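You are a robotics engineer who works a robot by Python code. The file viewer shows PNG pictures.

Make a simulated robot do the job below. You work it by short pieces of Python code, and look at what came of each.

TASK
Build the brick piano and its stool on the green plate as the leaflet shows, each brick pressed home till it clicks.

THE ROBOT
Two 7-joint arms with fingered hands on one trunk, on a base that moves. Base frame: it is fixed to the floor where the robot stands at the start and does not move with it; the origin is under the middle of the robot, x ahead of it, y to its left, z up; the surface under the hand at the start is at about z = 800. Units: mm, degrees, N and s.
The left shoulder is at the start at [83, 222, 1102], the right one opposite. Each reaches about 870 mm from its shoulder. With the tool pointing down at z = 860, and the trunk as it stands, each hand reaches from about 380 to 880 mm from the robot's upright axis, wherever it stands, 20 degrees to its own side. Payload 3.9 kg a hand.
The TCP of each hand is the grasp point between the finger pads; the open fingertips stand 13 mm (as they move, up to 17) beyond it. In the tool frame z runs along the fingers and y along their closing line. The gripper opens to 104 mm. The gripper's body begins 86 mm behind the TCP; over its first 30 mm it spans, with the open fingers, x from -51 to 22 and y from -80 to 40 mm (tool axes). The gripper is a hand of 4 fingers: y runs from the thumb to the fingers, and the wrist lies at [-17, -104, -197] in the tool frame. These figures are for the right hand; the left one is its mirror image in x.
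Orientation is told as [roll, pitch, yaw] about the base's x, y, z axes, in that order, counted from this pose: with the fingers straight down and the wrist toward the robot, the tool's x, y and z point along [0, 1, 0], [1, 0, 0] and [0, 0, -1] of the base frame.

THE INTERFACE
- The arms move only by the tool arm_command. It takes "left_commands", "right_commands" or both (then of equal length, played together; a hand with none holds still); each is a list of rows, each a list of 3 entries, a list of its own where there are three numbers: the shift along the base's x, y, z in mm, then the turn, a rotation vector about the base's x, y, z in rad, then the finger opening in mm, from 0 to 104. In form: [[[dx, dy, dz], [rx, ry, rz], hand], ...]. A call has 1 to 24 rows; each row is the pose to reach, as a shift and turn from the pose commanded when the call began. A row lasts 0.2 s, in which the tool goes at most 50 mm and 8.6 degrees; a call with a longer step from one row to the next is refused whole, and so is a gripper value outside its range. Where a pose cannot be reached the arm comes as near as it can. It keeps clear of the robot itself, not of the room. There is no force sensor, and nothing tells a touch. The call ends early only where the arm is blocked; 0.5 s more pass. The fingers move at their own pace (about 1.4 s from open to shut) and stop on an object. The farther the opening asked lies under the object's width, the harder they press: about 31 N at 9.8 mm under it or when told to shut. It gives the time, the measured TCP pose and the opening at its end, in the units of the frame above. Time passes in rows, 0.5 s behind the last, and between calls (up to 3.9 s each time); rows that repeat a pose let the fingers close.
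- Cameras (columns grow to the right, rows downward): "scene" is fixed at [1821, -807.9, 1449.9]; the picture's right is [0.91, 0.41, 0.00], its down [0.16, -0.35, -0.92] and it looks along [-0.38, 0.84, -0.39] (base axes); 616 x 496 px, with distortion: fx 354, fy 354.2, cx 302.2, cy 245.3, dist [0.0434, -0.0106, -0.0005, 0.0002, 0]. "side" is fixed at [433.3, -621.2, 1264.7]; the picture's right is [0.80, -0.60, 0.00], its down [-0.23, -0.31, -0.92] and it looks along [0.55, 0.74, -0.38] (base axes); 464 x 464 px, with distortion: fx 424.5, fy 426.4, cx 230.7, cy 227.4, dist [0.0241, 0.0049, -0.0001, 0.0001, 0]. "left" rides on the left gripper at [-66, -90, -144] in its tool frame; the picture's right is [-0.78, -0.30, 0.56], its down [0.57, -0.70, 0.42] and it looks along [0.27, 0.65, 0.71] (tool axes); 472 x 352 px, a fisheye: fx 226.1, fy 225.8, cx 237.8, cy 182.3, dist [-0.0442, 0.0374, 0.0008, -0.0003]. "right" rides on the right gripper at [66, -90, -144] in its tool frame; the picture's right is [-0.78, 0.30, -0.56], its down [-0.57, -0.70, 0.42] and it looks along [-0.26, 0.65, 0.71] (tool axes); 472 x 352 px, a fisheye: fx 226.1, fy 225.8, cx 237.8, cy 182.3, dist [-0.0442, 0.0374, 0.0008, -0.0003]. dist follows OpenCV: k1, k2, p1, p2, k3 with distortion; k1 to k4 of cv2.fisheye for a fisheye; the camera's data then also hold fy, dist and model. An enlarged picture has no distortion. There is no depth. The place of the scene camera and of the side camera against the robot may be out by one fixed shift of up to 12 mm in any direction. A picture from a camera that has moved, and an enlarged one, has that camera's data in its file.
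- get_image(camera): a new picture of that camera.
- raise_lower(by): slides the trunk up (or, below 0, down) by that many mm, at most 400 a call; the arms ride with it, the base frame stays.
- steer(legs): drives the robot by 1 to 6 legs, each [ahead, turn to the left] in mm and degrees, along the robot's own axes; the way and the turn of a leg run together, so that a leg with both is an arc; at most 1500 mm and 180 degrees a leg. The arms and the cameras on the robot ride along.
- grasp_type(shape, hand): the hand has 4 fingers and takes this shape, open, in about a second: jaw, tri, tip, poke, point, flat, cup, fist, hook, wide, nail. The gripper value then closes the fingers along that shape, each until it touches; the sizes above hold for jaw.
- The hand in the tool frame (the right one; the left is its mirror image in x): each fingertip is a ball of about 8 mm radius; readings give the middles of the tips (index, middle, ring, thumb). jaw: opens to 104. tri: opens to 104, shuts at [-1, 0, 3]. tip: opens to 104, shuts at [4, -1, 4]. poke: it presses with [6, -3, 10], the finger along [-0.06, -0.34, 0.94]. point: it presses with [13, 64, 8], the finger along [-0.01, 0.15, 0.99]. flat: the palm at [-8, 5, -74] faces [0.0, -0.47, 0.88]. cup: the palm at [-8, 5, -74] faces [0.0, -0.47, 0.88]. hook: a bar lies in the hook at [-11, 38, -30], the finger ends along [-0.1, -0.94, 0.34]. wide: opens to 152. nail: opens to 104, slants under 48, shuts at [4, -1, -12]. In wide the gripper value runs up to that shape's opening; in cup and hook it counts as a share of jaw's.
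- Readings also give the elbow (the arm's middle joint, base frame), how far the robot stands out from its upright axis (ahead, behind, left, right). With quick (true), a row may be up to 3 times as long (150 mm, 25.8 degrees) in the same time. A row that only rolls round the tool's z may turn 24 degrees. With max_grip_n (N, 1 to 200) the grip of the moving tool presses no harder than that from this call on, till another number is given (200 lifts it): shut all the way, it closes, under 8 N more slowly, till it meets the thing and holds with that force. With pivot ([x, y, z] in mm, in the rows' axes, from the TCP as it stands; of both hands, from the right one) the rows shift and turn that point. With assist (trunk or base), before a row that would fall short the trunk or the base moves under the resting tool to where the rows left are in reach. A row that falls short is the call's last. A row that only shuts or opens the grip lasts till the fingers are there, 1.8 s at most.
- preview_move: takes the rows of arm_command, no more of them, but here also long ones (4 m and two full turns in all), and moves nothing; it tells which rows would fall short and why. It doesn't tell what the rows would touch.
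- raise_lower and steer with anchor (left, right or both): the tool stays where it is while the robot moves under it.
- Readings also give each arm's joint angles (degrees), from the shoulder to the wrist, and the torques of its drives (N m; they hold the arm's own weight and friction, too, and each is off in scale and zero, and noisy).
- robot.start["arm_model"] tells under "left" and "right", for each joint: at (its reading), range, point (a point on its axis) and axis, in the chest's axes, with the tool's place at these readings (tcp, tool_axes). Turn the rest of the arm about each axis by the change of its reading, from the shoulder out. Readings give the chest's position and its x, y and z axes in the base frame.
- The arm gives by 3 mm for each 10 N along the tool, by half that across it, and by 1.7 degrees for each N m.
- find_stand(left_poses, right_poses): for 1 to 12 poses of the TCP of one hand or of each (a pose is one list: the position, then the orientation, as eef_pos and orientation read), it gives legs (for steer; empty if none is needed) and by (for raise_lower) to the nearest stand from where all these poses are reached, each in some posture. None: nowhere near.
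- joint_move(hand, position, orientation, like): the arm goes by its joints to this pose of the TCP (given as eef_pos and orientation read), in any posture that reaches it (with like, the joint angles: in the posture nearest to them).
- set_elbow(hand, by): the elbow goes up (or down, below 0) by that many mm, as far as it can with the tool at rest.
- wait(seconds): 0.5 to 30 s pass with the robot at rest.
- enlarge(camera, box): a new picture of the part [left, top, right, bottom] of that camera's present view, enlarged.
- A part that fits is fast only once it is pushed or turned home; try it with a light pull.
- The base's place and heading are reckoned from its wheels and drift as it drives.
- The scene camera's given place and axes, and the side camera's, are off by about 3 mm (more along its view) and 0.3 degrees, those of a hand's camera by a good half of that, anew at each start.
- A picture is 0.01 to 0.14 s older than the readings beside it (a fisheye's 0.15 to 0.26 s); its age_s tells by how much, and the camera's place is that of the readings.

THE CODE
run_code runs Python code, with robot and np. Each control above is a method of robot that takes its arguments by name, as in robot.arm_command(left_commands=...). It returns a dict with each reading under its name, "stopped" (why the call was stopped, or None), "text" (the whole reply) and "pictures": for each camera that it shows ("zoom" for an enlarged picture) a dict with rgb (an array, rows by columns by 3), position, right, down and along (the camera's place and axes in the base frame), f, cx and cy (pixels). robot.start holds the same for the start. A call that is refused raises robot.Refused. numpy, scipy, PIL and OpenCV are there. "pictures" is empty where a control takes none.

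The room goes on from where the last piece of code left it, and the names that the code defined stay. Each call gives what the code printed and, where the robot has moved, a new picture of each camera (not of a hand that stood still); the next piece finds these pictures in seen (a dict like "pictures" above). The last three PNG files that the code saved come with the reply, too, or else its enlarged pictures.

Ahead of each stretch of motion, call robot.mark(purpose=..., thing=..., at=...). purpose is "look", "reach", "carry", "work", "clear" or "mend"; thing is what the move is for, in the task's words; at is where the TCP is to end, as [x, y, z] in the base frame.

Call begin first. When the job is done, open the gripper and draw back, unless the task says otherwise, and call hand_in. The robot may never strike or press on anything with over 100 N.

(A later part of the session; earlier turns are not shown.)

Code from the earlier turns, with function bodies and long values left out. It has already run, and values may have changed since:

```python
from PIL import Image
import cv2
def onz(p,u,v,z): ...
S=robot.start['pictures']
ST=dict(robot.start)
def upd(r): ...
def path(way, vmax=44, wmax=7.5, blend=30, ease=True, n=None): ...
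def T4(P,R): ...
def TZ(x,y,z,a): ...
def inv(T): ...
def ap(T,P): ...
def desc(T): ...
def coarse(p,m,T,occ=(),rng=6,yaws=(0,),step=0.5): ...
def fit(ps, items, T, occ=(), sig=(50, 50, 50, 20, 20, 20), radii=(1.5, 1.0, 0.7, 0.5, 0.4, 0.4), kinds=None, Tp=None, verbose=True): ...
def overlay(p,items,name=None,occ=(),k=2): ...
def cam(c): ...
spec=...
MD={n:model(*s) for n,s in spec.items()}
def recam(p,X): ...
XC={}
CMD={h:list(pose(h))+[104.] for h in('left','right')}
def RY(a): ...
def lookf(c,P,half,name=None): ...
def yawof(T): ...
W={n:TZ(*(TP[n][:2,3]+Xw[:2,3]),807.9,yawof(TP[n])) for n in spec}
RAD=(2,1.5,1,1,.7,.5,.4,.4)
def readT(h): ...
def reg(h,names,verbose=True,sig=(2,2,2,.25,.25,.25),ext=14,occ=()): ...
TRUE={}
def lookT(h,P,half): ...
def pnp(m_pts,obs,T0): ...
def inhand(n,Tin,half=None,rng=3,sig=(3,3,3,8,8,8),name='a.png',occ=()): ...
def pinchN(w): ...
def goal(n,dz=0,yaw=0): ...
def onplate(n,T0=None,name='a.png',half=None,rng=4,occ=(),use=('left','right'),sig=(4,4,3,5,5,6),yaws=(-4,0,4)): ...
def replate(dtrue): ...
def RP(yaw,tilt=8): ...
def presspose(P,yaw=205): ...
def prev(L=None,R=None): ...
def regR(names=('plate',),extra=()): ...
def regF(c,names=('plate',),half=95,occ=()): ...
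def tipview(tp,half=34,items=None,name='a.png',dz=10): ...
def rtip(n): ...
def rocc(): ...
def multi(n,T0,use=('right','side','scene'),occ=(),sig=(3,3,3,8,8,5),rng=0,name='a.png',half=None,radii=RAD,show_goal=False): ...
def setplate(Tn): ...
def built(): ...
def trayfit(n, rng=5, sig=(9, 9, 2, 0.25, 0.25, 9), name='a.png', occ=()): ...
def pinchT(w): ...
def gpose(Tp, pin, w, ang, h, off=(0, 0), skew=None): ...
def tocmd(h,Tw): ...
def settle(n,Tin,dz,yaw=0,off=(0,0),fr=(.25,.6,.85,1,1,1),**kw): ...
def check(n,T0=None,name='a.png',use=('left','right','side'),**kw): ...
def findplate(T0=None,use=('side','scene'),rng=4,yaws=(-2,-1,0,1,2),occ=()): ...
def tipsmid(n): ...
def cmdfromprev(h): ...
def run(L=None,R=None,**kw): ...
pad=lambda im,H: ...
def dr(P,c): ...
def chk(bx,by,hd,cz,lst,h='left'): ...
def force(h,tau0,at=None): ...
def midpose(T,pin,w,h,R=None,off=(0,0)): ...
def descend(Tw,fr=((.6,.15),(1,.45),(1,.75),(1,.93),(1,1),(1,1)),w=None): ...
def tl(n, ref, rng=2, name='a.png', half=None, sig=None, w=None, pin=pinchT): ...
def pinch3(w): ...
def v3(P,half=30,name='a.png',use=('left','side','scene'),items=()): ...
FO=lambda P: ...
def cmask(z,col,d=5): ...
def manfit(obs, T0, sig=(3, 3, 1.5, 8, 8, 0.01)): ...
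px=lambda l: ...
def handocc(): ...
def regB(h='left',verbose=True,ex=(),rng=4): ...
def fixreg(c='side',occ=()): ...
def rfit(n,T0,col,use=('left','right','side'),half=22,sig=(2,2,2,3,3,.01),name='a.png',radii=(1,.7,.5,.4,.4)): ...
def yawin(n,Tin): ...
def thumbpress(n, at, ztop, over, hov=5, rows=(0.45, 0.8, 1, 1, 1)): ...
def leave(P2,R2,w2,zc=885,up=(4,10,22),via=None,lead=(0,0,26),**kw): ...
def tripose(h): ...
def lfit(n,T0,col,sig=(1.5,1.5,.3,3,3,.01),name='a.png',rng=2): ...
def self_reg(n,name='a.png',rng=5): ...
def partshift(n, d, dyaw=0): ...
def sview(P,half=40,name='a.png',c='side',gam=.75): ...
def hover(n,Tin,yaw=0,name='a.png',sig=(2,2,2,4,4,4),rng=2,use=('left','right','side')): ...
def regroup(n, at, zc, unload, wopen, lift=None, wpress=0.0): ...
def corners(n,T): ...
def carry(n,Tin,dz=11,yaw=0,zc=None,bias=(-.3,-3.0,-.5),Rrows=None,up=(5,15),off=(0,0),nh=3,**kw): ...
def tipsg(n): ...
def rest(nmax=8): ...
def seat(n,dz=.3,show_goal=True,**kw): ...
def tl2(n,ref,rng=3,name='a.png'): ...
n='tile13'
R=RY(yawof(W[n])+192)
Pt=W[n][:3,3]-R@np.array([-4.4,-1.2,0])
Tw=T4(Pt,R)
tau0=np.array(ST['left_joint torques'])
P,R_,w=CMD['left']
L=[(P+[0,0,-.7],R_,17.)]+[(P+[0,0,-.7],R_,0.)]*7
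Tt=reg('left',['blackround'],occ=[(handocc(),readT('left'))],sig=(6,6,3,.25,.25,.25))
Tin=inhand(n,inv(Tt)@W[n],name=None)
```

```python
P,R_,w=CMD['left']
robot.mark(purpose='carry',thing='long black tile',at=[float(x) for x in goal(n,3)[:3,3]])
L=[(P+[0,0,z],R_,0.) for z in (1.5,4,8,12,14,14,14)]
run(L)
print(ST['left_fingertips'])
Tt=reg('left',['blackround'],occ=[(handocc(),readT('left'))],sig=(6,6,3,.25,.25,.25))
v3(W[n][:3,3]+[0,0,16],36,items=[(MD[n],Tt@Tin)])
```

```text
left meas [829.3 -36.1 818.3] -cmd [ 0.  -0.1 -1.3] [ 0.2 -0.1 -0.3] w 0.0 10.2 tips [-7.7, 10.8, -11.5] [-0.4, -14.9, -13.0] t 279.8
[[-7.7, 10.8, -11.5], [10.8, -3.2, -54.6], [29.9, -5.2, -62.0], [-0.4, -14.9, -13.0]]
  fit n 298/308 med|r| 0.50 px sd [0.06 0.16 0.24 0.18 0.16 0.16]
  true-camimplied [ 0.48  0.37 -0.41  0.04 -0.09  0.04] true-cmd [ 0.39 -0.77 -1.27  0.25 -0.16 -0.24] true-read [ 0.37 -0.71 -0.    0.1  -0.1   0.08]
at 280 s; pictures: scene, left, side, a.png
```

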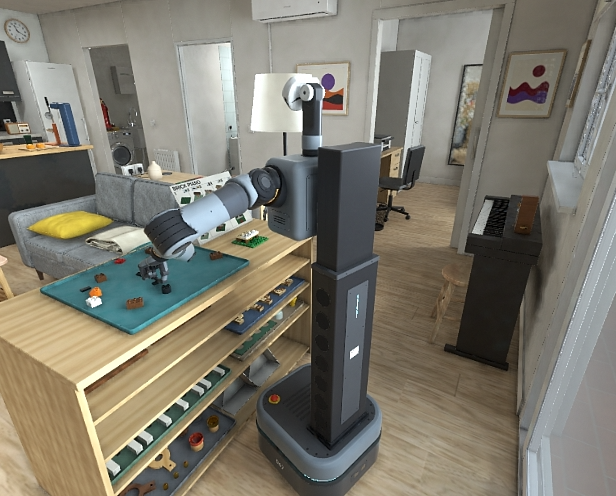

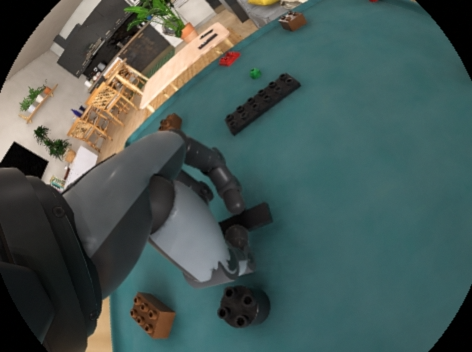

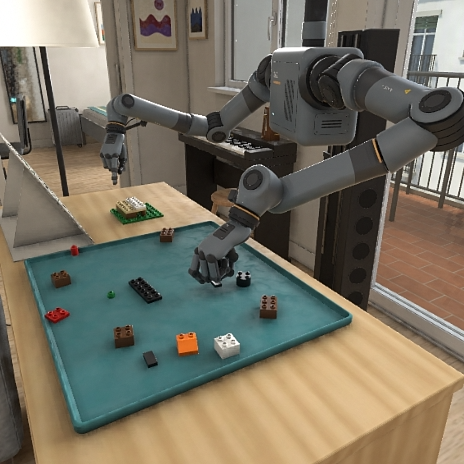

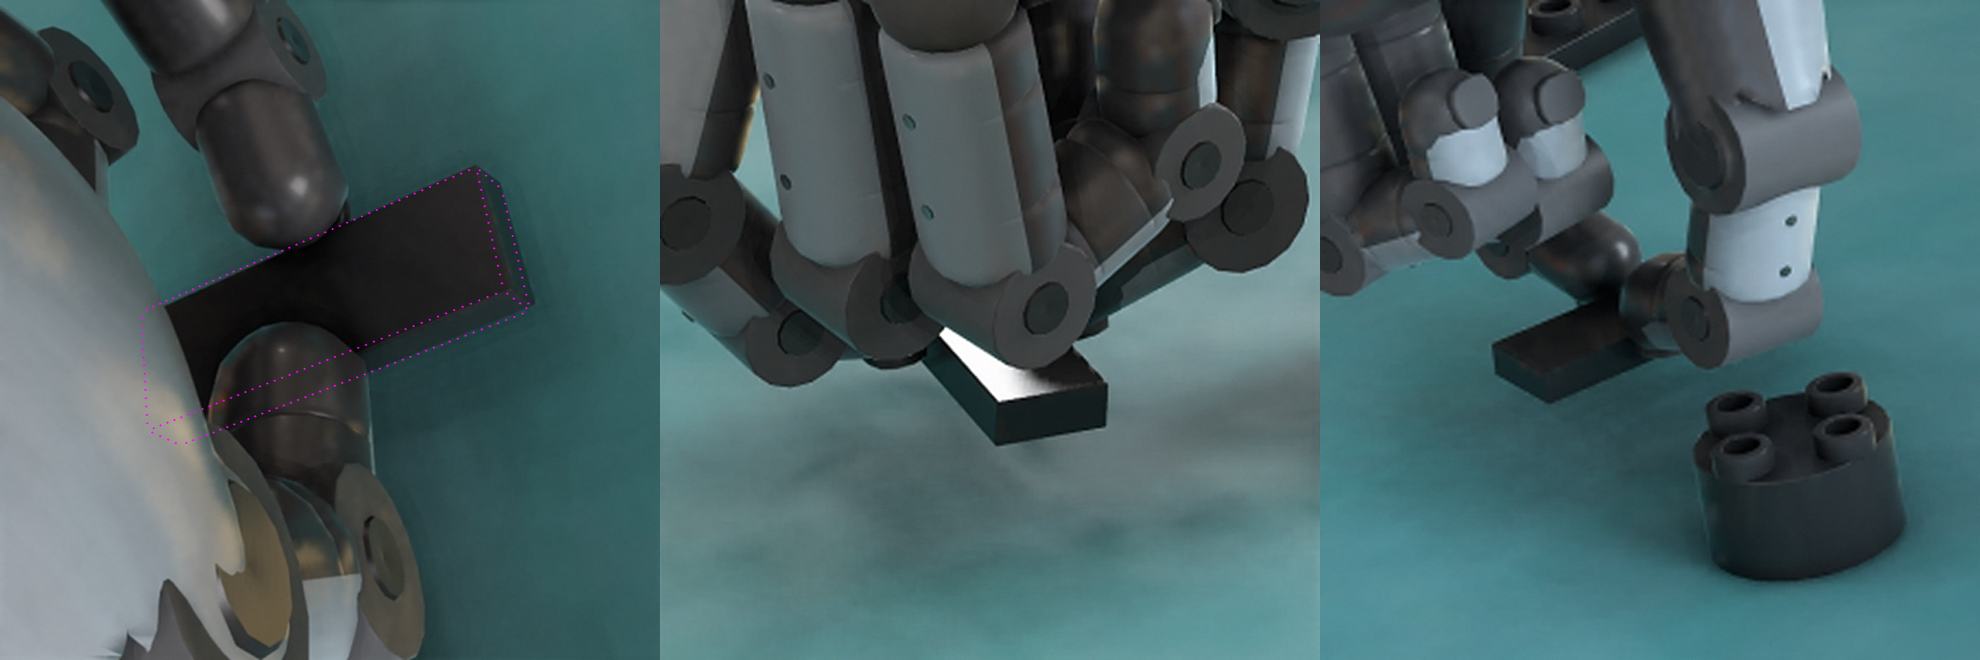

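```python
Tin=inhand(n,Tin,name=None)
for c in('side','scene'): S[c]=cam(c)
T=multi(n,Tt@Tin,use=('left','side','scene'),occ=[],sig=(2,2,2,5,5,5),name='a.png')
print(desc(T), desc(Tt@Tin))
```

```text
  fit n 89/95 med|r| 0.12 px sd [0.65 0.31 1.02 1.07 0.93 0.65]
tile13 [829.73 -32.53 818.66  -2.14   1.78  -7.04] slip in tool axes [ 0.14  0.98  1.67 -4.05  0.39 -1.76] tips [[-11.8, 1.1, 10.8], [14.7, -1.8, 13.0]]
  fit n 140/283 med|r| 0.24 px sd [0.15 0.18 0.18 0.61 0.62 0.36]
tile13 in goal frame [ -14.95 -546.25  -20.19   -1.79    2.21   -6.25]
[829.54 -32.55 818.42  -1.77   2.2   -7.23] [829.73 -32.53 818.66  -2.14   1.78  -7.04]
at 280 s; pictures: a.png
```

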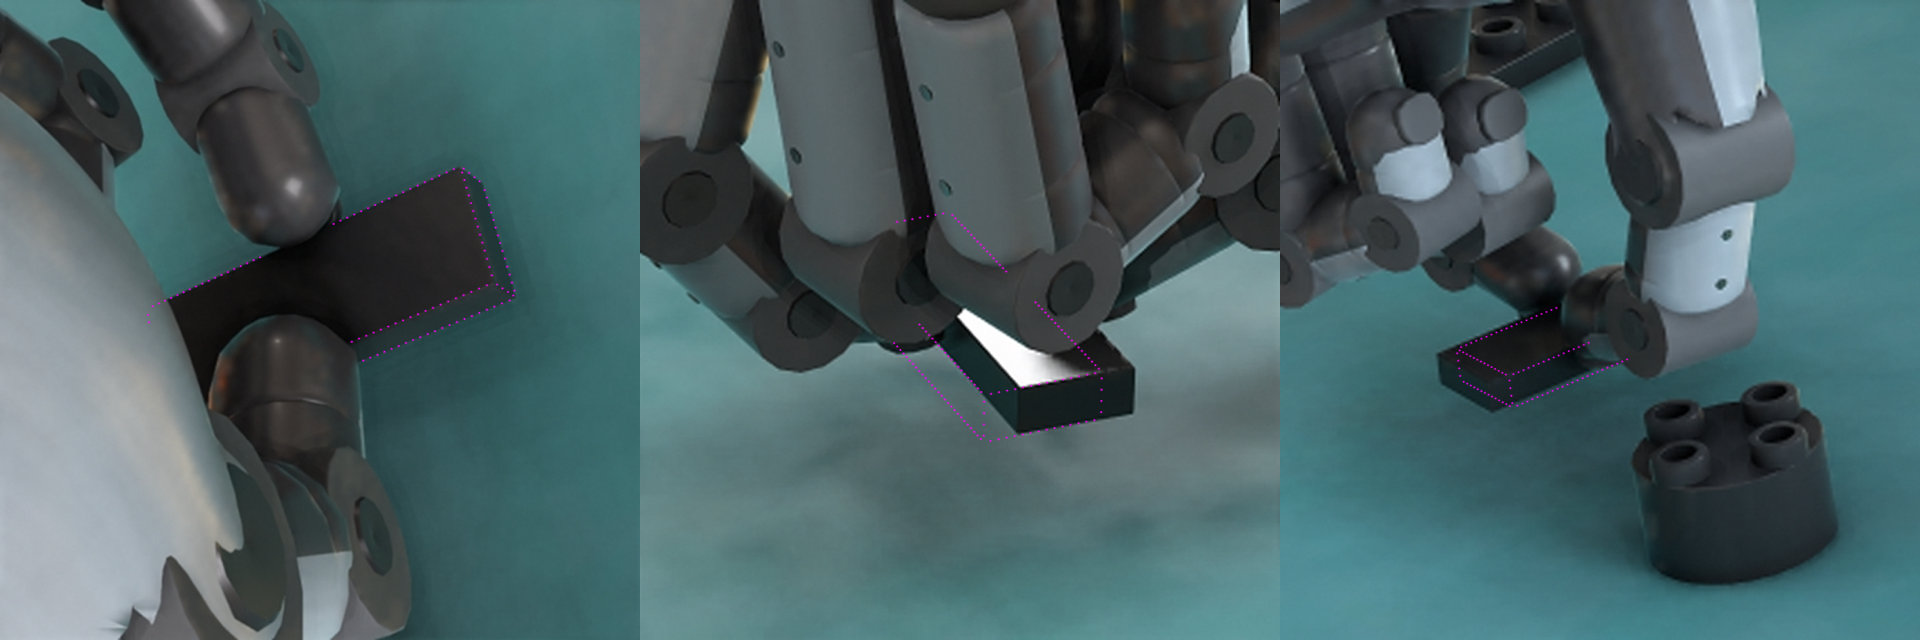

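```python
Tin0=Tin.copy()
upd(robot.wait(seconds=1.0))
cam('left')
Tin=inhand(n,Tin0,name=None)
print(ST['left_fingertips'])
v3(W[n][:3,3]+[0,0,16],36,items=[(MD[n],Tt@Tin)])
```

```text
fit n 89/95 med|r| 0.10 px sd [0.63 0.3  0.99 1.04 0.92 0.63]
tile13 [829.39 -32.75 818.31  -2.5    2.01  -6.87] slip in tool axes [ 0.2   0.36  0.35 -0.29  0.32 -0.18] tips [[-11.6, 1.3, 11.1], [14.9, -1.6, 13.5]]
[[-7.7, 10.8, -11.5], [10.8, -3.2, -54.6], [29.9, -5.2, -62.0], [-0.4, -14.9, -13.0]]
at 281 s; pictures: scene, side, a.png
```

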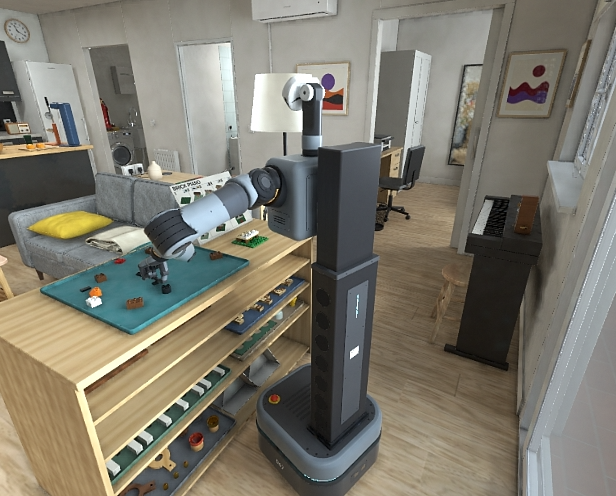

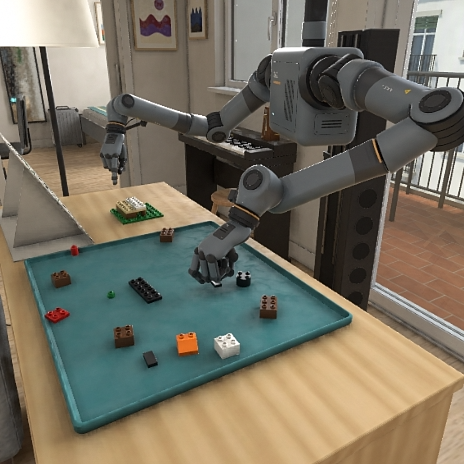

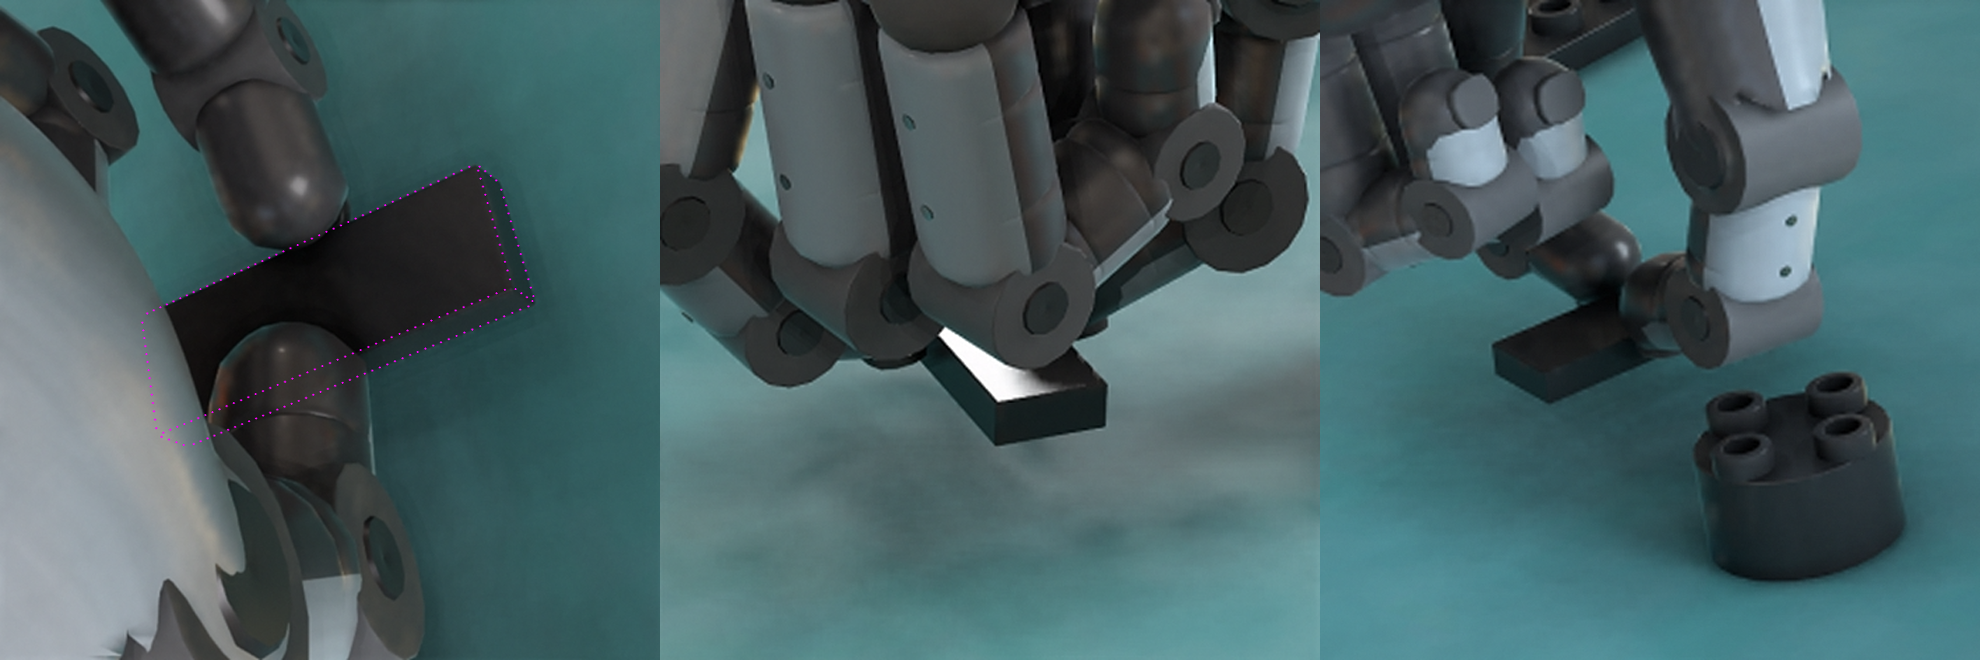

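```python
Tin=Tin0.copy(); Tin[:3,3]+=[0,-.7,-.7]
print(desc(Tt@Tin))
robot.mark(purpose='carry',thing='long black tile',at=[float(x) for x in (goal(n,3)@inv(Tin))[:3,3]])
carry(n,Tin,dz=11,up=(6,16))
Tin=hover(n,Tin)
```

```text
[830.43 -32.49 819.36  -2.14   1.78  -7.04]
19
every row is in reach
left meas [854.1 512.3 849.1] -cmd [0.3 0.3 0.1] [ 0.  -0.   0.2] w 0.0 0.2 tips [-8.1, 4.5, -13.4] [-0.9, -8.1, -14.4] t 284.7
  fit n 5822/6794 med|r| 0.28 px sd [0.02 0.03 0.06 0.05 0.05 0.02]
  true-camimplied [-0.68 -2.19 -0.9   0.13  0.08  0.04] true-cmd [ 0.17 -2.9  -0.02  0.14  0.07  0.13] true-read [-0.1  -3.17 -0.08  0.1   0.08 -0.05]
  fit n 42/78 med|r| 0.90 px sd [0.72 0.47 1.45 2.33 1.76 1.26]
tile13 [854.76 514.26 850.43  -0.59   2.67   0.52] slip in tool axes [-0.71 -0.65 -0.15 -2.57  0.03 -1.08] tips [[-7.4, 1.6, 11.7], [6.0, -3.6, 13.5]]
left only [ 0.95  0.92 11.65 -0.61  2.69  1.5 ]
  fit n 107/255 med|r| 1.08 px sd [0.19 0.22 0.17 0.55 1.11 0.43]
tile13 in goal frame [ 0.71  1.03 11.65 -0.6   3.93  0.15]
at 285 s; pictures: scene, left, side, a.png
```

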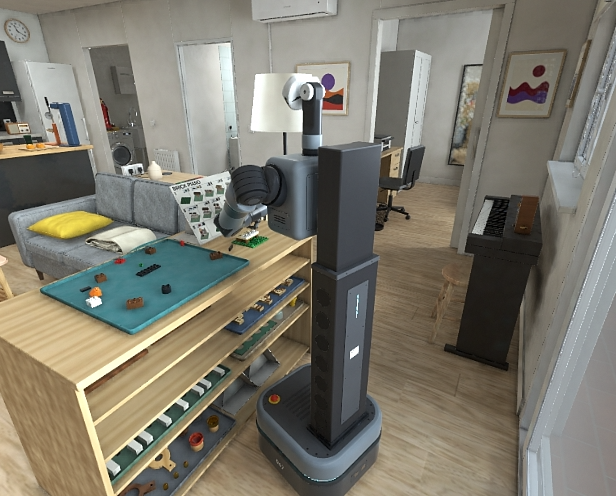

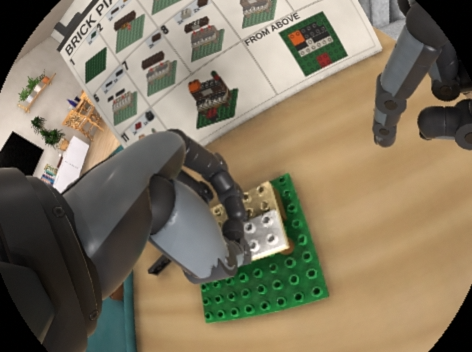

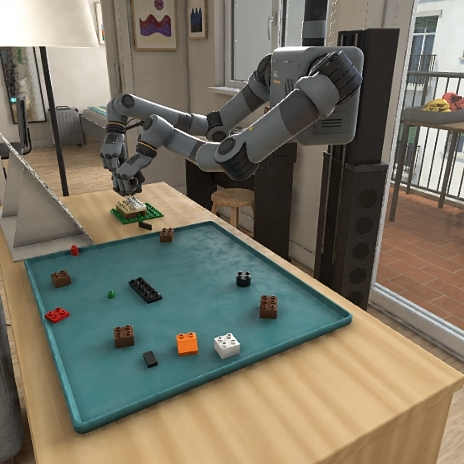

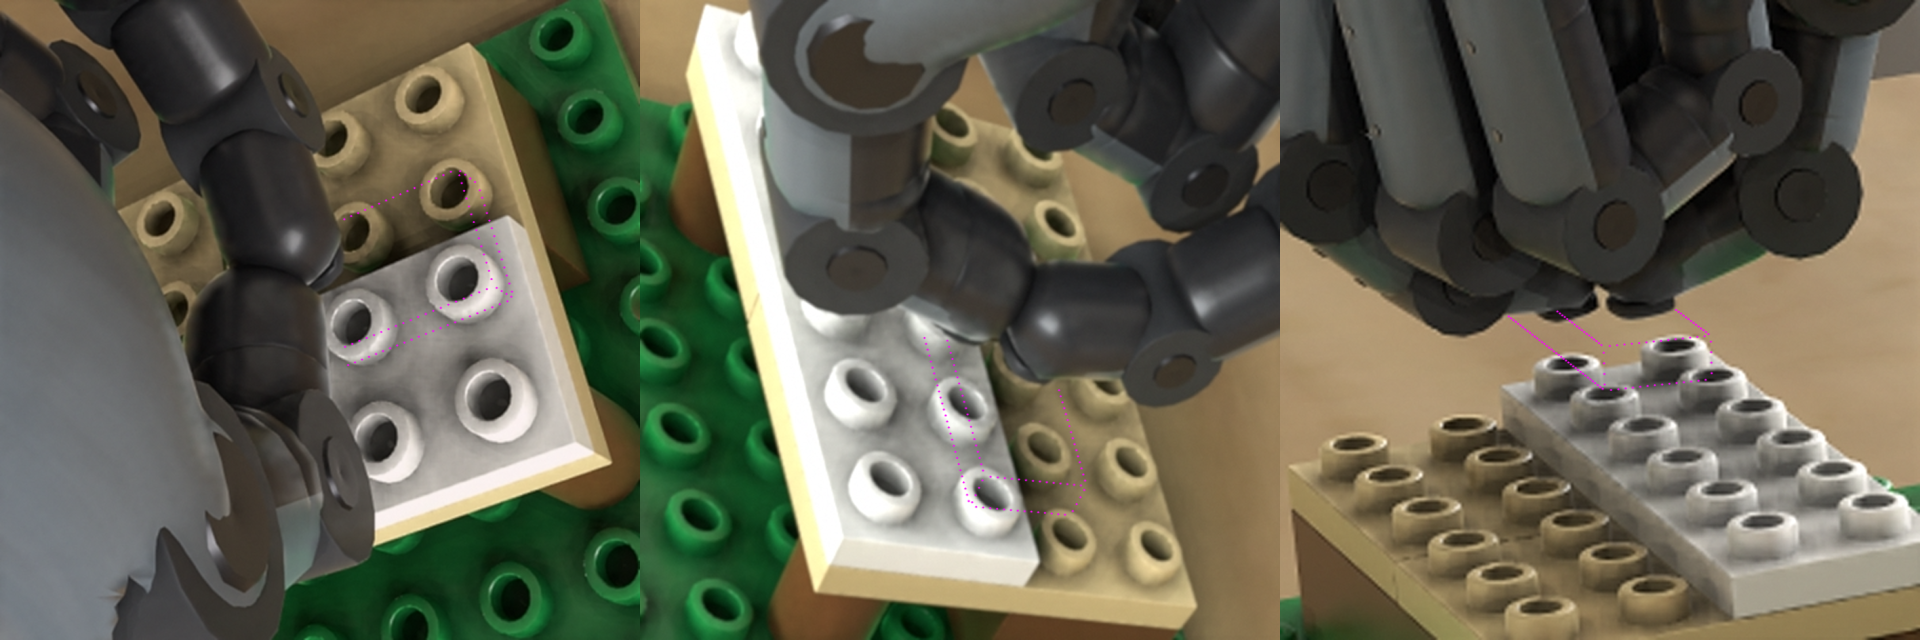

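```python
a=robot.enlarge(camera='side',box=[105,190,185,250])['pictures']['zoom']
b=robot.enlarge(camera='scene',box=[205,222,275,272])['pictures']['zoom']
c=robot.enlarge(camera='left',box=[120,225,220,305])['pictures']['zoom']
f=lambda z:cv2.resize(np.asarray(z['rgb']),(int(600*z['rgb'].shape[1]/z['rgb'].shape[0]),600),interpolation=cv2.INTER_CUBIC)
Image.fromarray(np.hstack([f(a),f(b),f(c)])).save('a.png')
print(a['rgb'].shape,b['rgb'].shape,c['rgb'].shape)
```

```text
(464, 464, 3) (500, 616, 3) (472, 472, 3)
at 285 s; pictures: a.png
```

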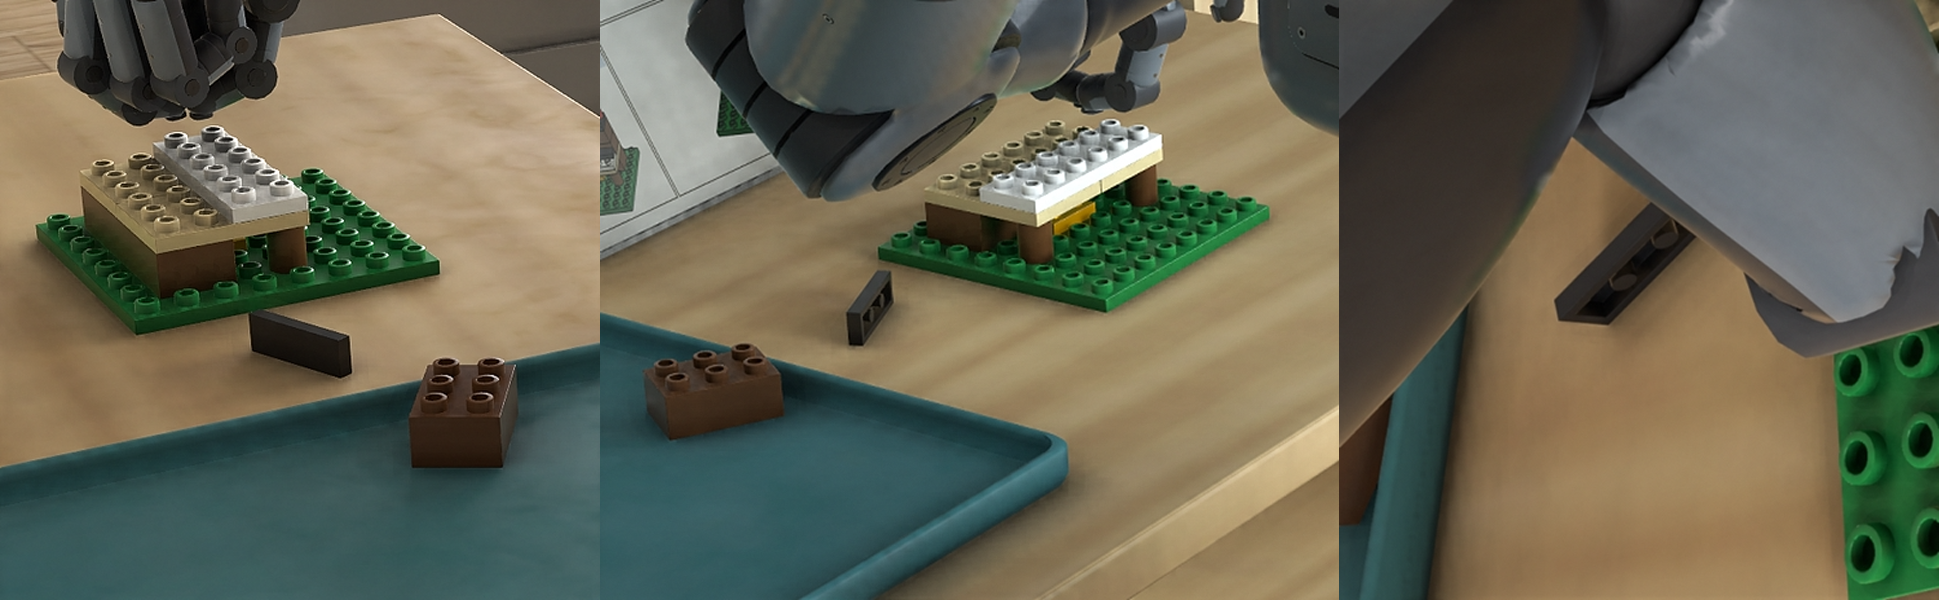

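```python
for c in('side','scene'): S[c]=cam(c)
zs=findplate(rng=2,yaws=(-1,0,1),occ=[(handocc(),readT('left'))])
za=recam(a,XC['side']) if False else None
zS=lookf('side',np.array([840,372,808.]),45); zC=lookf('scene',np.array([840,372,808.]),45)
Image.fromarray(np.hstack([cv2.resize(np.asarray(z['rgb']),None,fx=1,fy=1)[:464] for z in (zS,zC)])).save('a.png'); print(zS['rgb'].shape,zC['rgb'].shape)
```

```text
  fit n 7139/7538 med|r| 0.61 px sd [0.03 0.04 0.01 0.01 0.01 0.03]
plate [861.36 489.25 800.39   0.02  -0.02  -0.97] moved [-0.04  0.01  0.02 -0.   -0.    0.01]
(464, 464, 3) (500, 616, 3)
at 285 s; pictures: a.png
```

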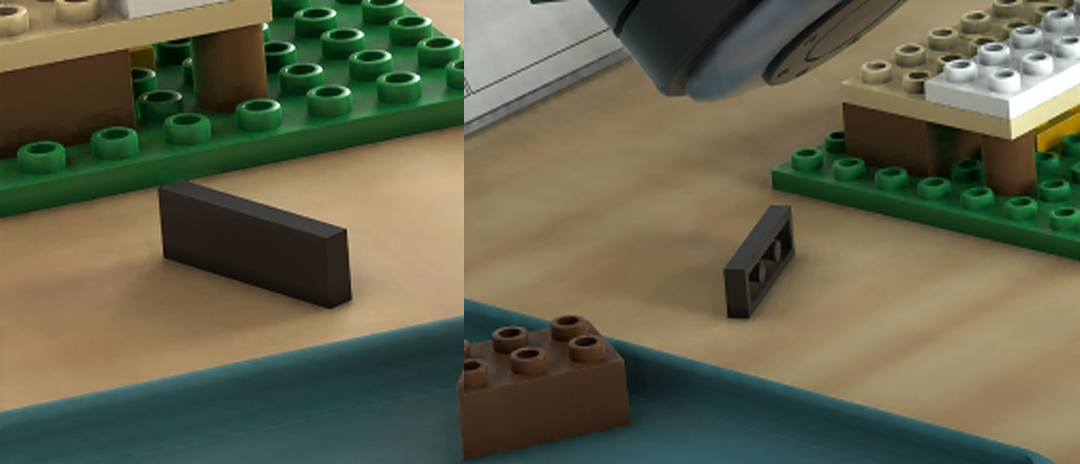

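```python
A=onz(zS,164,258,800.4); B=onz(zS,332,308,800.4); print(A,B,np.linalg.norm(A-B)); print(onz(zC,728-464,317,800.4))
u=(A-B)/np.linalg.norm(A-B); zt=np.array([-u[1],u[0],0]); print(zt)  # top normal
Rs=np.c_[np.cross(u,zt),u,zt]; Ts=T4((A+B)/2+[0,0,7.9]-zt*6.4,Rs)
zl=lookT('left',Ts[:3,3],40)
Ts=fit([zS,zC],MD[n],Ts,occ=[],sig=(4,4,1,2,2,6),radii=RAD); print(Ts.round(2))
Image.fromarray(np.hstack([cv2.resize(overlay(z,[(MD[n],Ts)])[:,:],(640,640)) for z in (zS,zC,zl)])).save('a.png')
print('centre',ap(Ts,[0,0,3.2]),'yaw',np.degrees(np.arctan2(-Ts[1,2],-Ts[0,2])))
```

```text
[828.50029985 385.91773827 800.4       ] [847.22983439 342.58398571 800.4       ] 47.20815157512154
[845.28920848 343.79965995 800.4       ]
[-0.91792945 -0.39674365  0.        ]
  fit n 314/318 med|r| 0.44 px sd [0.07 0.14 0.07 0.26 0.46 0.19]
[[  0.01  -0.38  -0.92 843.28]
 [  0.     0.92  -0.38 366.37]
 [  1.     0.     0.01 808.42]
 [  0.     0.     0.     1.  ]]
centre [840.32714378 365.14315463 808.44684909] yaw 22.518872855748846
at 285 s; pictures: a.png
```

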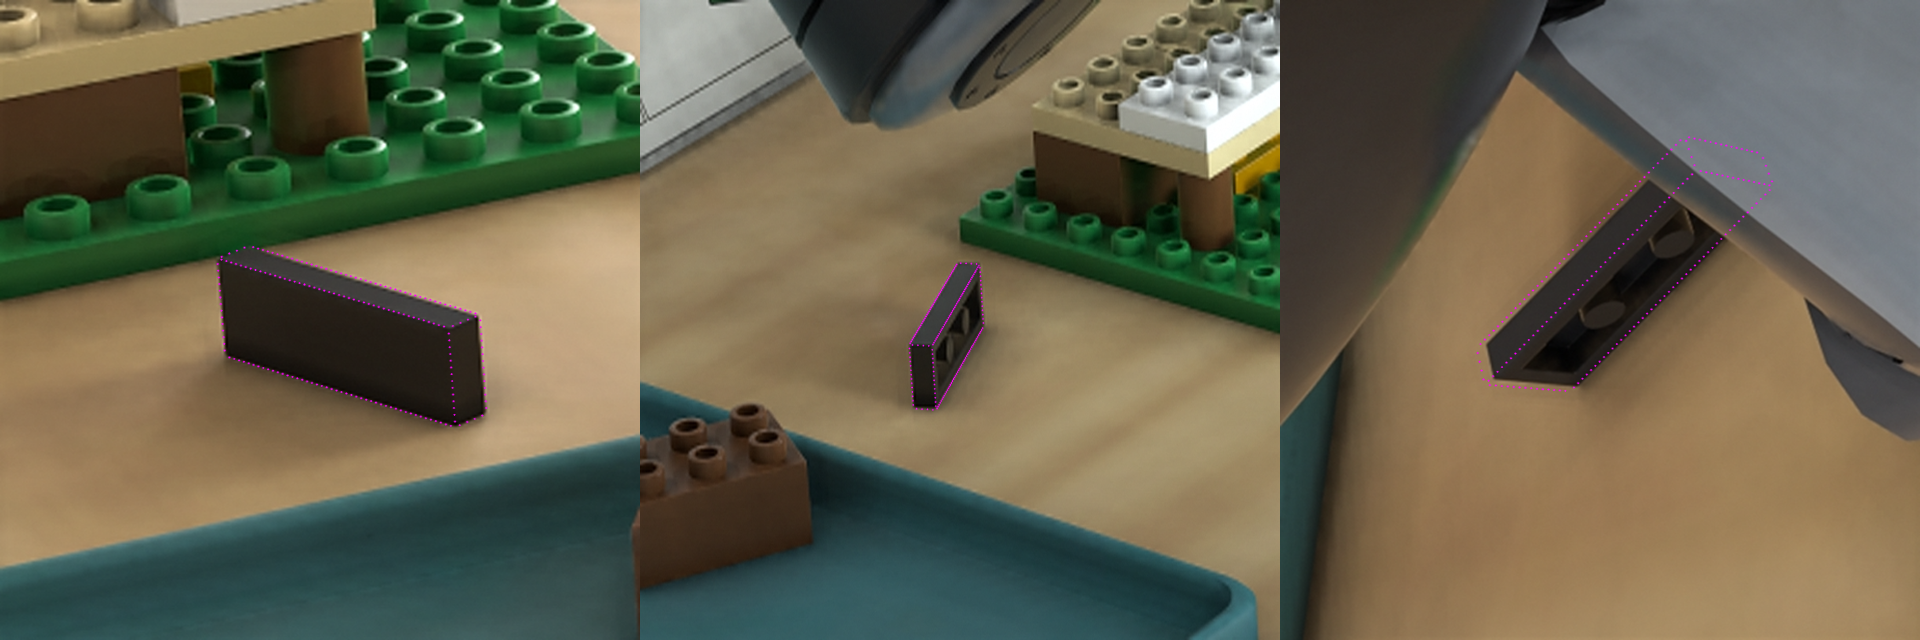

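```python
Tt=TRUE['left']; c0=ap(Tt,[10,5,-25])
z1=lookf('side',c0,60); z2=lookT('right',c0,60); z3=lookf('scene',c0,60)
ims=[cv2.resize(np.asarray(z['rgb']),None,fx=1.4,fy=1.4,interpolation=cv2.INTER_CUBIC) for z in (z1,z2,z3)]; print([i.shape for i in ims])
H=max(i.shape[0] for i in ims); Image.fromarray(np.hstack([np.pad(i,((0,H-i.shape[0]),(0,0),(0,0))) for i in ims])).save('a.png')
y1=lookf('side',np.array([860,320,810.]),110); y2=lookf('scene',np.array([860,320,810.]),110)
ims=[cv2.resize(np.asarray(z['rgb']),None,fx=1.5,fy=1.5,interpolation=cv2.INTER_CUBIC) for z in (y1,y2)]; print([i.shape for i in ims])
H=max(i.shape[0] for i in ims); Image.fromarray(np.hstack([np.pad(i,((0,H-i.shape[0]),(0,0),(0,0))) for i in ims])).save('b.png')
```

```text
[(650, 650, 3), (661, 661, 3), (700, 862, 3)]
[(696, 696, 3), (750, 924, 3)]
at 285 s; pictures: b.png
```

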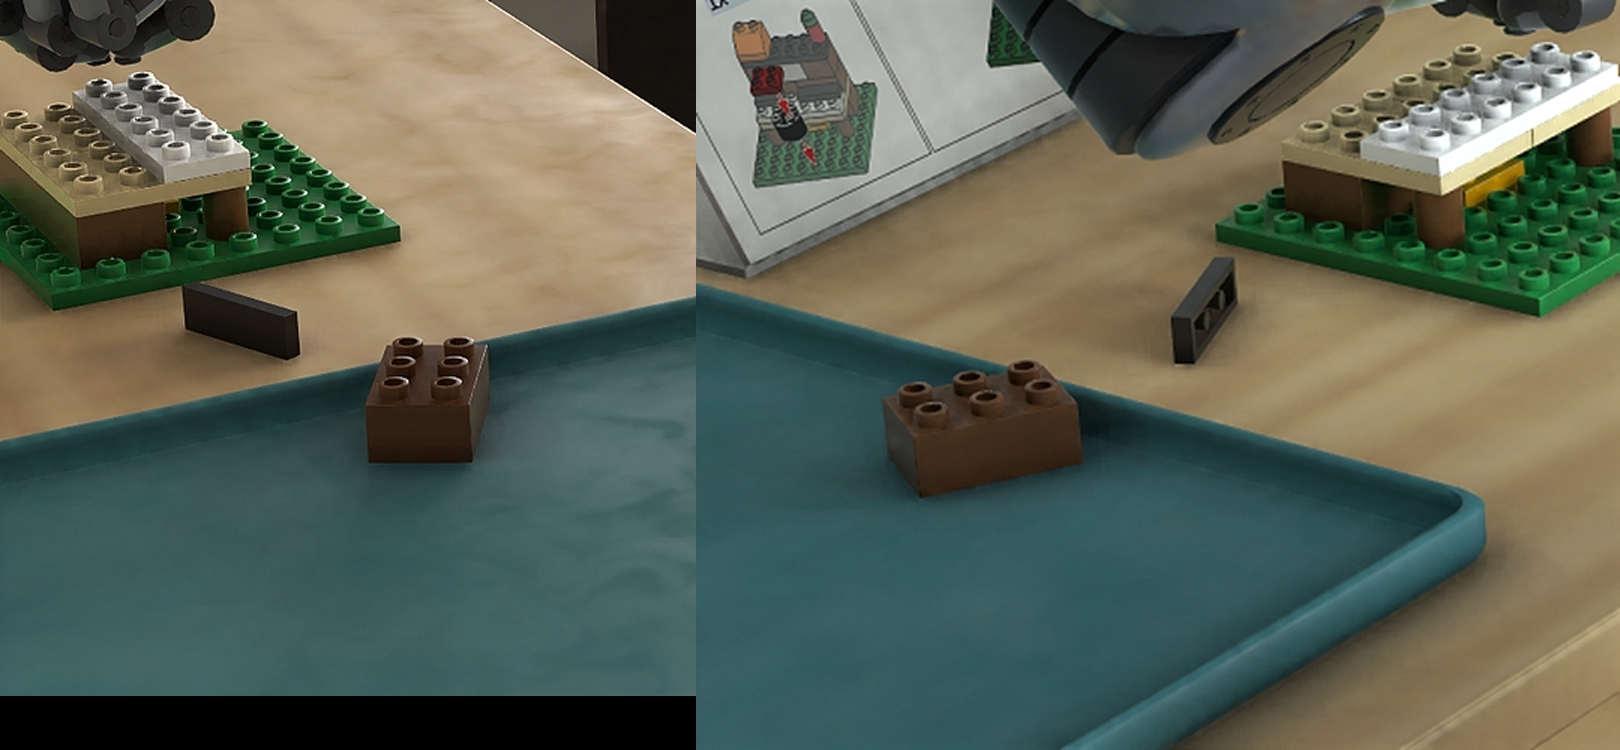

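```python
for z in (812,816,820,824):
    print(z,[onz(y1,u/1.5,v/1.5,z).round(1)[:2].tolist() for u,v in((0,440),(340,372),(696,299))],[onz(y2,(u-696)/1.5,v/1.5,z).round(1)[:2].tolist() for u,v in((696,284),(1100,392),(1450,484))])
ims=[cv2.resize(np.asarray(z['rgb']),None,fx=1.4,fy=1.4,interpolation=cv2.INTER_CUBIC) for z in (z1,z2,z3)]
H=max(i.shape[0] for i in ims); Image.fromarray(np.hstack([np.pad(i,((0,H-i.shape[0]),(0,0),(0,0))) for i in ims])[:,:2000]).save('a.png')
```

```text
812 [[738.1, 304.4], [847.1, 298.2], [973.0, 292.5]] [[692.9, 301.7], [857.0, 296.0], [986.8, 292.2]]
816 [[735.4, 295.5], [843.6, 289.3], [968.3, 283.6]] [[700.0, 294.8], [863.1, 289.1], [992.1, 285.4]]
820 [[732.8, 286.5], [840.0, 280.4], [963.6, 274.8]] [[707.2, 287.9], [869.2, 282.2], [997.4, 278.5]]
824 [[730.2, 277.6], [836.4, 271.5], [958.9, 265.9]] [[714.3, 281.0], [875.3, 275.4], [1002.7, 271.7]]
at 285 s; pictures: a.png
```

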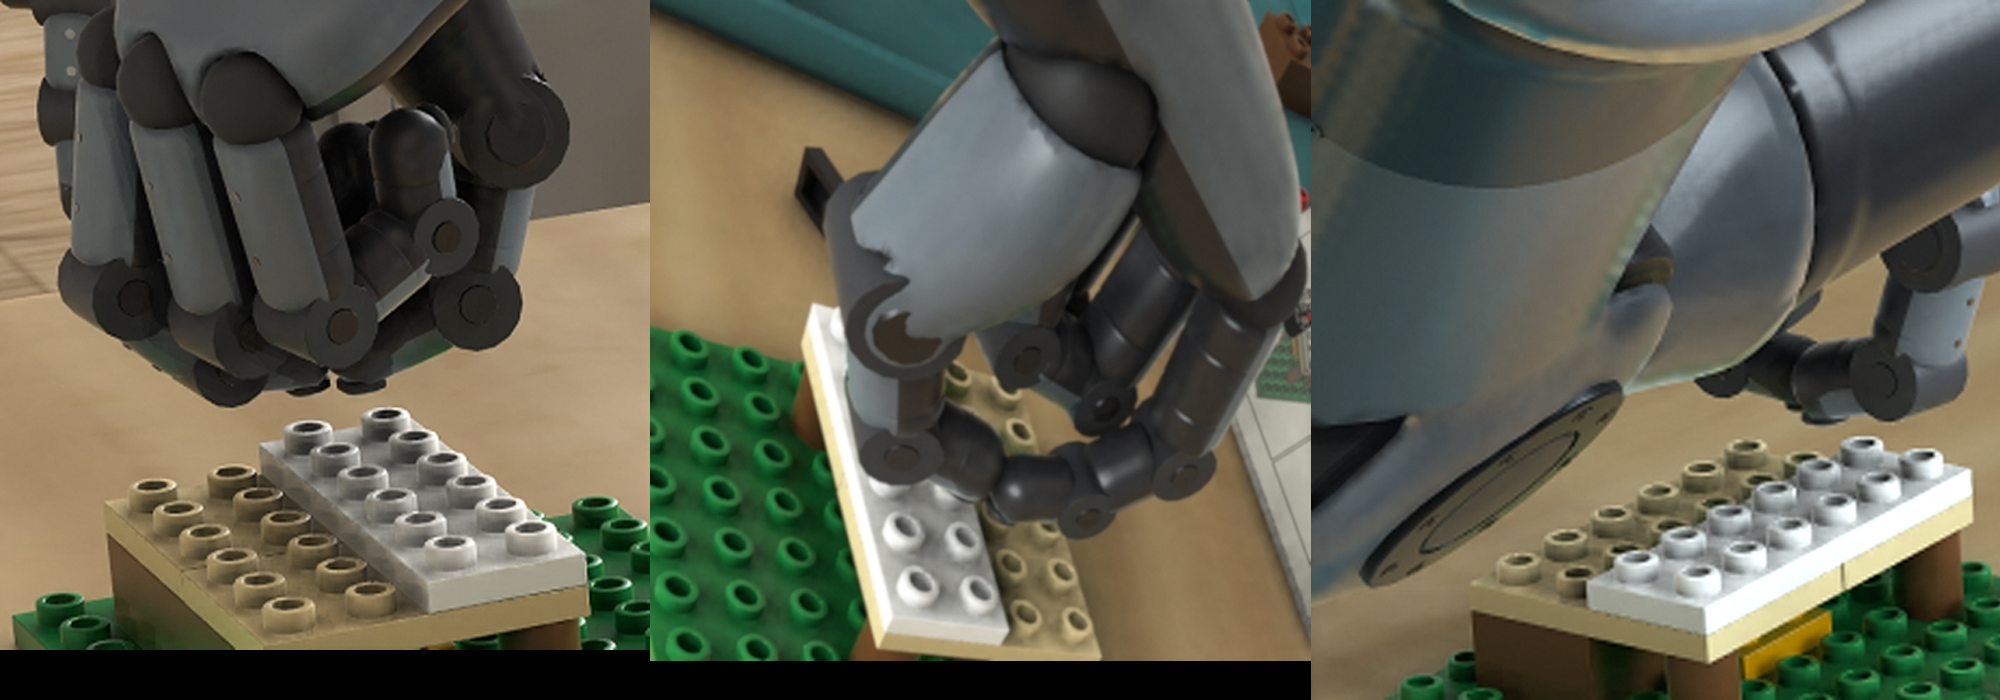

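```python
F=TZ(840.3,365.1,800.4,22.5); R=RY(22.5+192); wq=27.
i,t=pinchN(wq); bias=np.array([.5,-2.5,-.3])
Pq=lambda x,z: ap(F,[x,0,z])-R@i-bias
P,R_,w=CMD['left']
L=path([(P,R_,w),(P+[0,-12,10],R_,3),(Pq(-14.5,62)+[0,25,0],R,wq),(Pq(-14.5,48),R,wq),(Pq(-14.5,20),R,wq)],vmax=36,blend=14)
L+=[(Pq(x,20),R,wq) for x in(-12,-9,-6,-3.5,-1.5,-1.5,-1.5,-1.5)]
print(len(L),[np.round(l[0]).tolist() for l in L]); assert prev(L)
robot.mark(purpose='mend',thing='long black tile',at=[float(x) for x in L[-1][0]])
run(L,max_grip_n=10)
S['side']=cam('side');S['scene']=cam('scene'); TRUE['left']=readT('left')
v3(ap(F,[10,0,8]),45)
```

```text
16 [[854.0, 501.0, 856.0], [853.0, 475.0, 857.0], [851.0, 449.0, 855.0], [850.0, 422.0, 853.0], [849.0, 396.0, 850.0], [848.0, 372.0, 837.0], [848.0, 366.0, 817.0], [848.0, 366.0, 808.0], [851.0, 367.0, 808.0], [853.0, 368.0, 808.0], [856.0, 369.0, 808.0], [859.0, 370.0, 808.0], [860.0, 371.0, 808.0], [860.0, 371.0, 808.0], [860.0, 371.0, 808.0], [860.0, 371.0, 808.0]]
every row is in reach
left meas [859.7 369.4 807.9] -cmd [-0.7 -1.5 -0.3] [-0.  -0.1  0.1] w 27.0 27.6 tips [-9.3, 21.4, -12.2] [-0.1, -22.1, -13.2] t 288.0
at 288 s; pictures: scene, left, side, a.png
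```

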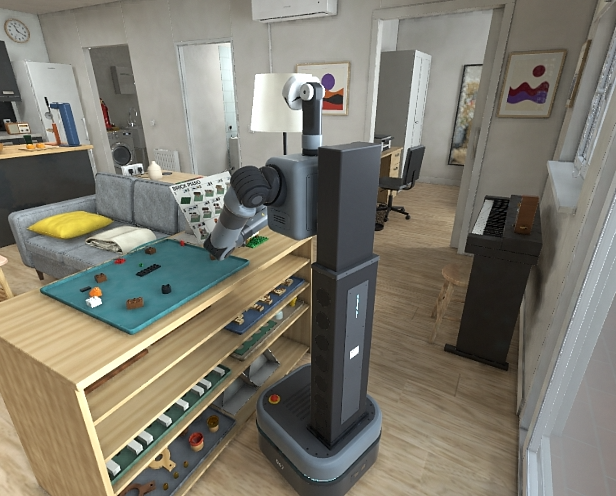

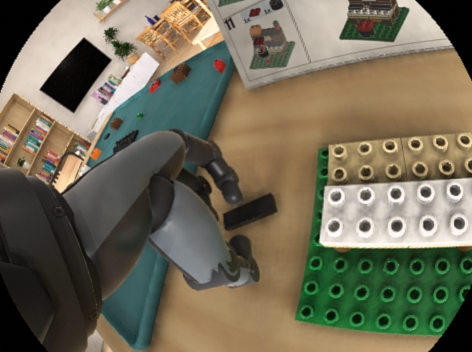

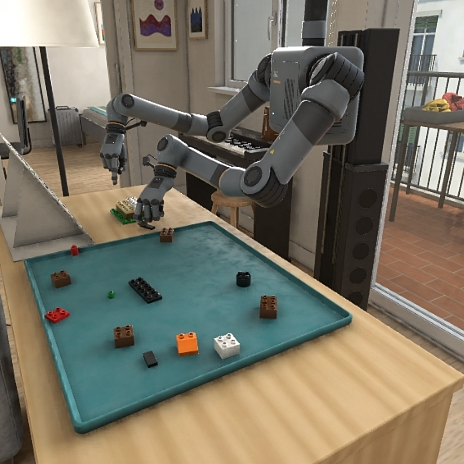

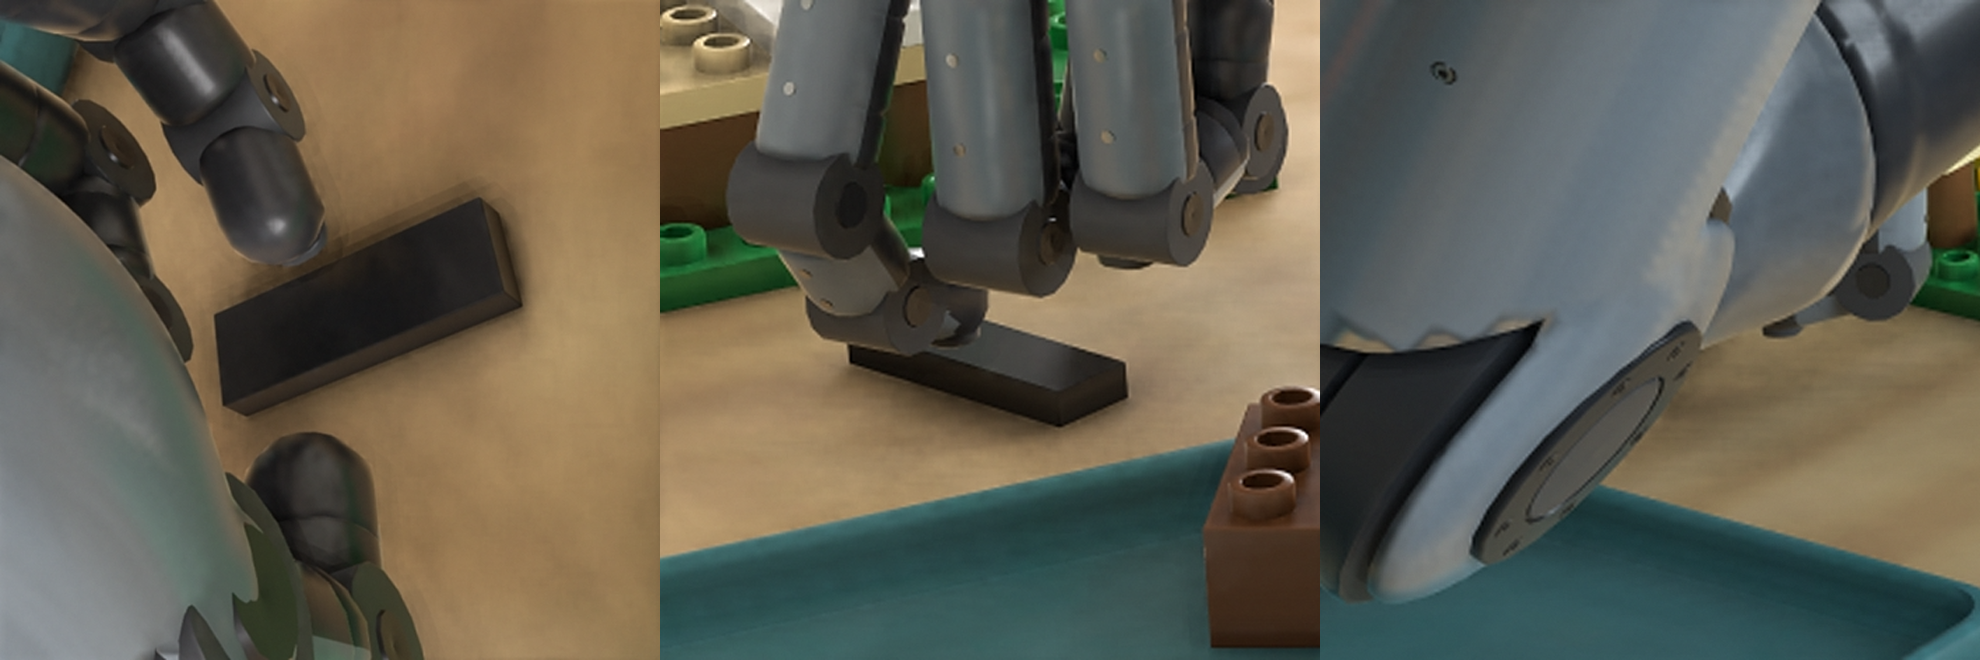

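```python
Tt=regB('left')
oc=[(handocc(),Tt)]
T=TZ(*ap(F,[11.1,0,0]),22.5); a=lookT('left',T[:3,3]+[0,0,4],42)
T=coarse(a,MD[n],T,occ=oc,rng=5,yaws=(-6,-3,0,3,6)); T=fit(a,MD[n],T,occ=oc,sig=(9,9,.1,.1,.1,9),radii=RAD); print(desc(T))
zS=lookf('side',T[:3,3],42)
T2=fit([a,zS],MD[n],T,occ=oc,sig=(9,9,1,.1,.1,9),radii=RAD); print(desc(T2))
W[n]=T
print(ap(inv(T)@Tt,np.array(ST['left_fingertips'])[[0,3]]).round(1))
Image.fromarray(np.hstack([cv2.resize(overlay(z,[(MD[n],T)],occ=oc),(640,640)) for z in (a,zS)])).save('a.png')
```

```text
fit n 10048/11016 med|r| 0.30 px sd [0.02 0.02 0.04 0.04 0.05 0.02]
  true-camimplied [-0.98 -2.71 -2.57  0.27  0.05  0.06] true-cmd [ 1.03 -3.76 -1.42  0.23 -0.15  0.23] true-read [ 1.74 -2.3  -1.12  0.25 -0.01  0.13]
  fit n 158/159 med|r| 0.33 px sd [0.06 0.1  0.1  0.1  0.1  0.2 ]
[848.28 370.16 800.37   0.02  -0.01  22.57]
  fit n 267/279 med|r| 0.42 px sd [0.05 0.08 0.05 0.09 0.1  0.19]
[848.31 370.15 800.39   0.04   0.    22.58]
[[-11.9  -3.3  18.5]
 [ 32.5  -3.2  19.7]]
at 288 s; pictures: a.png
```

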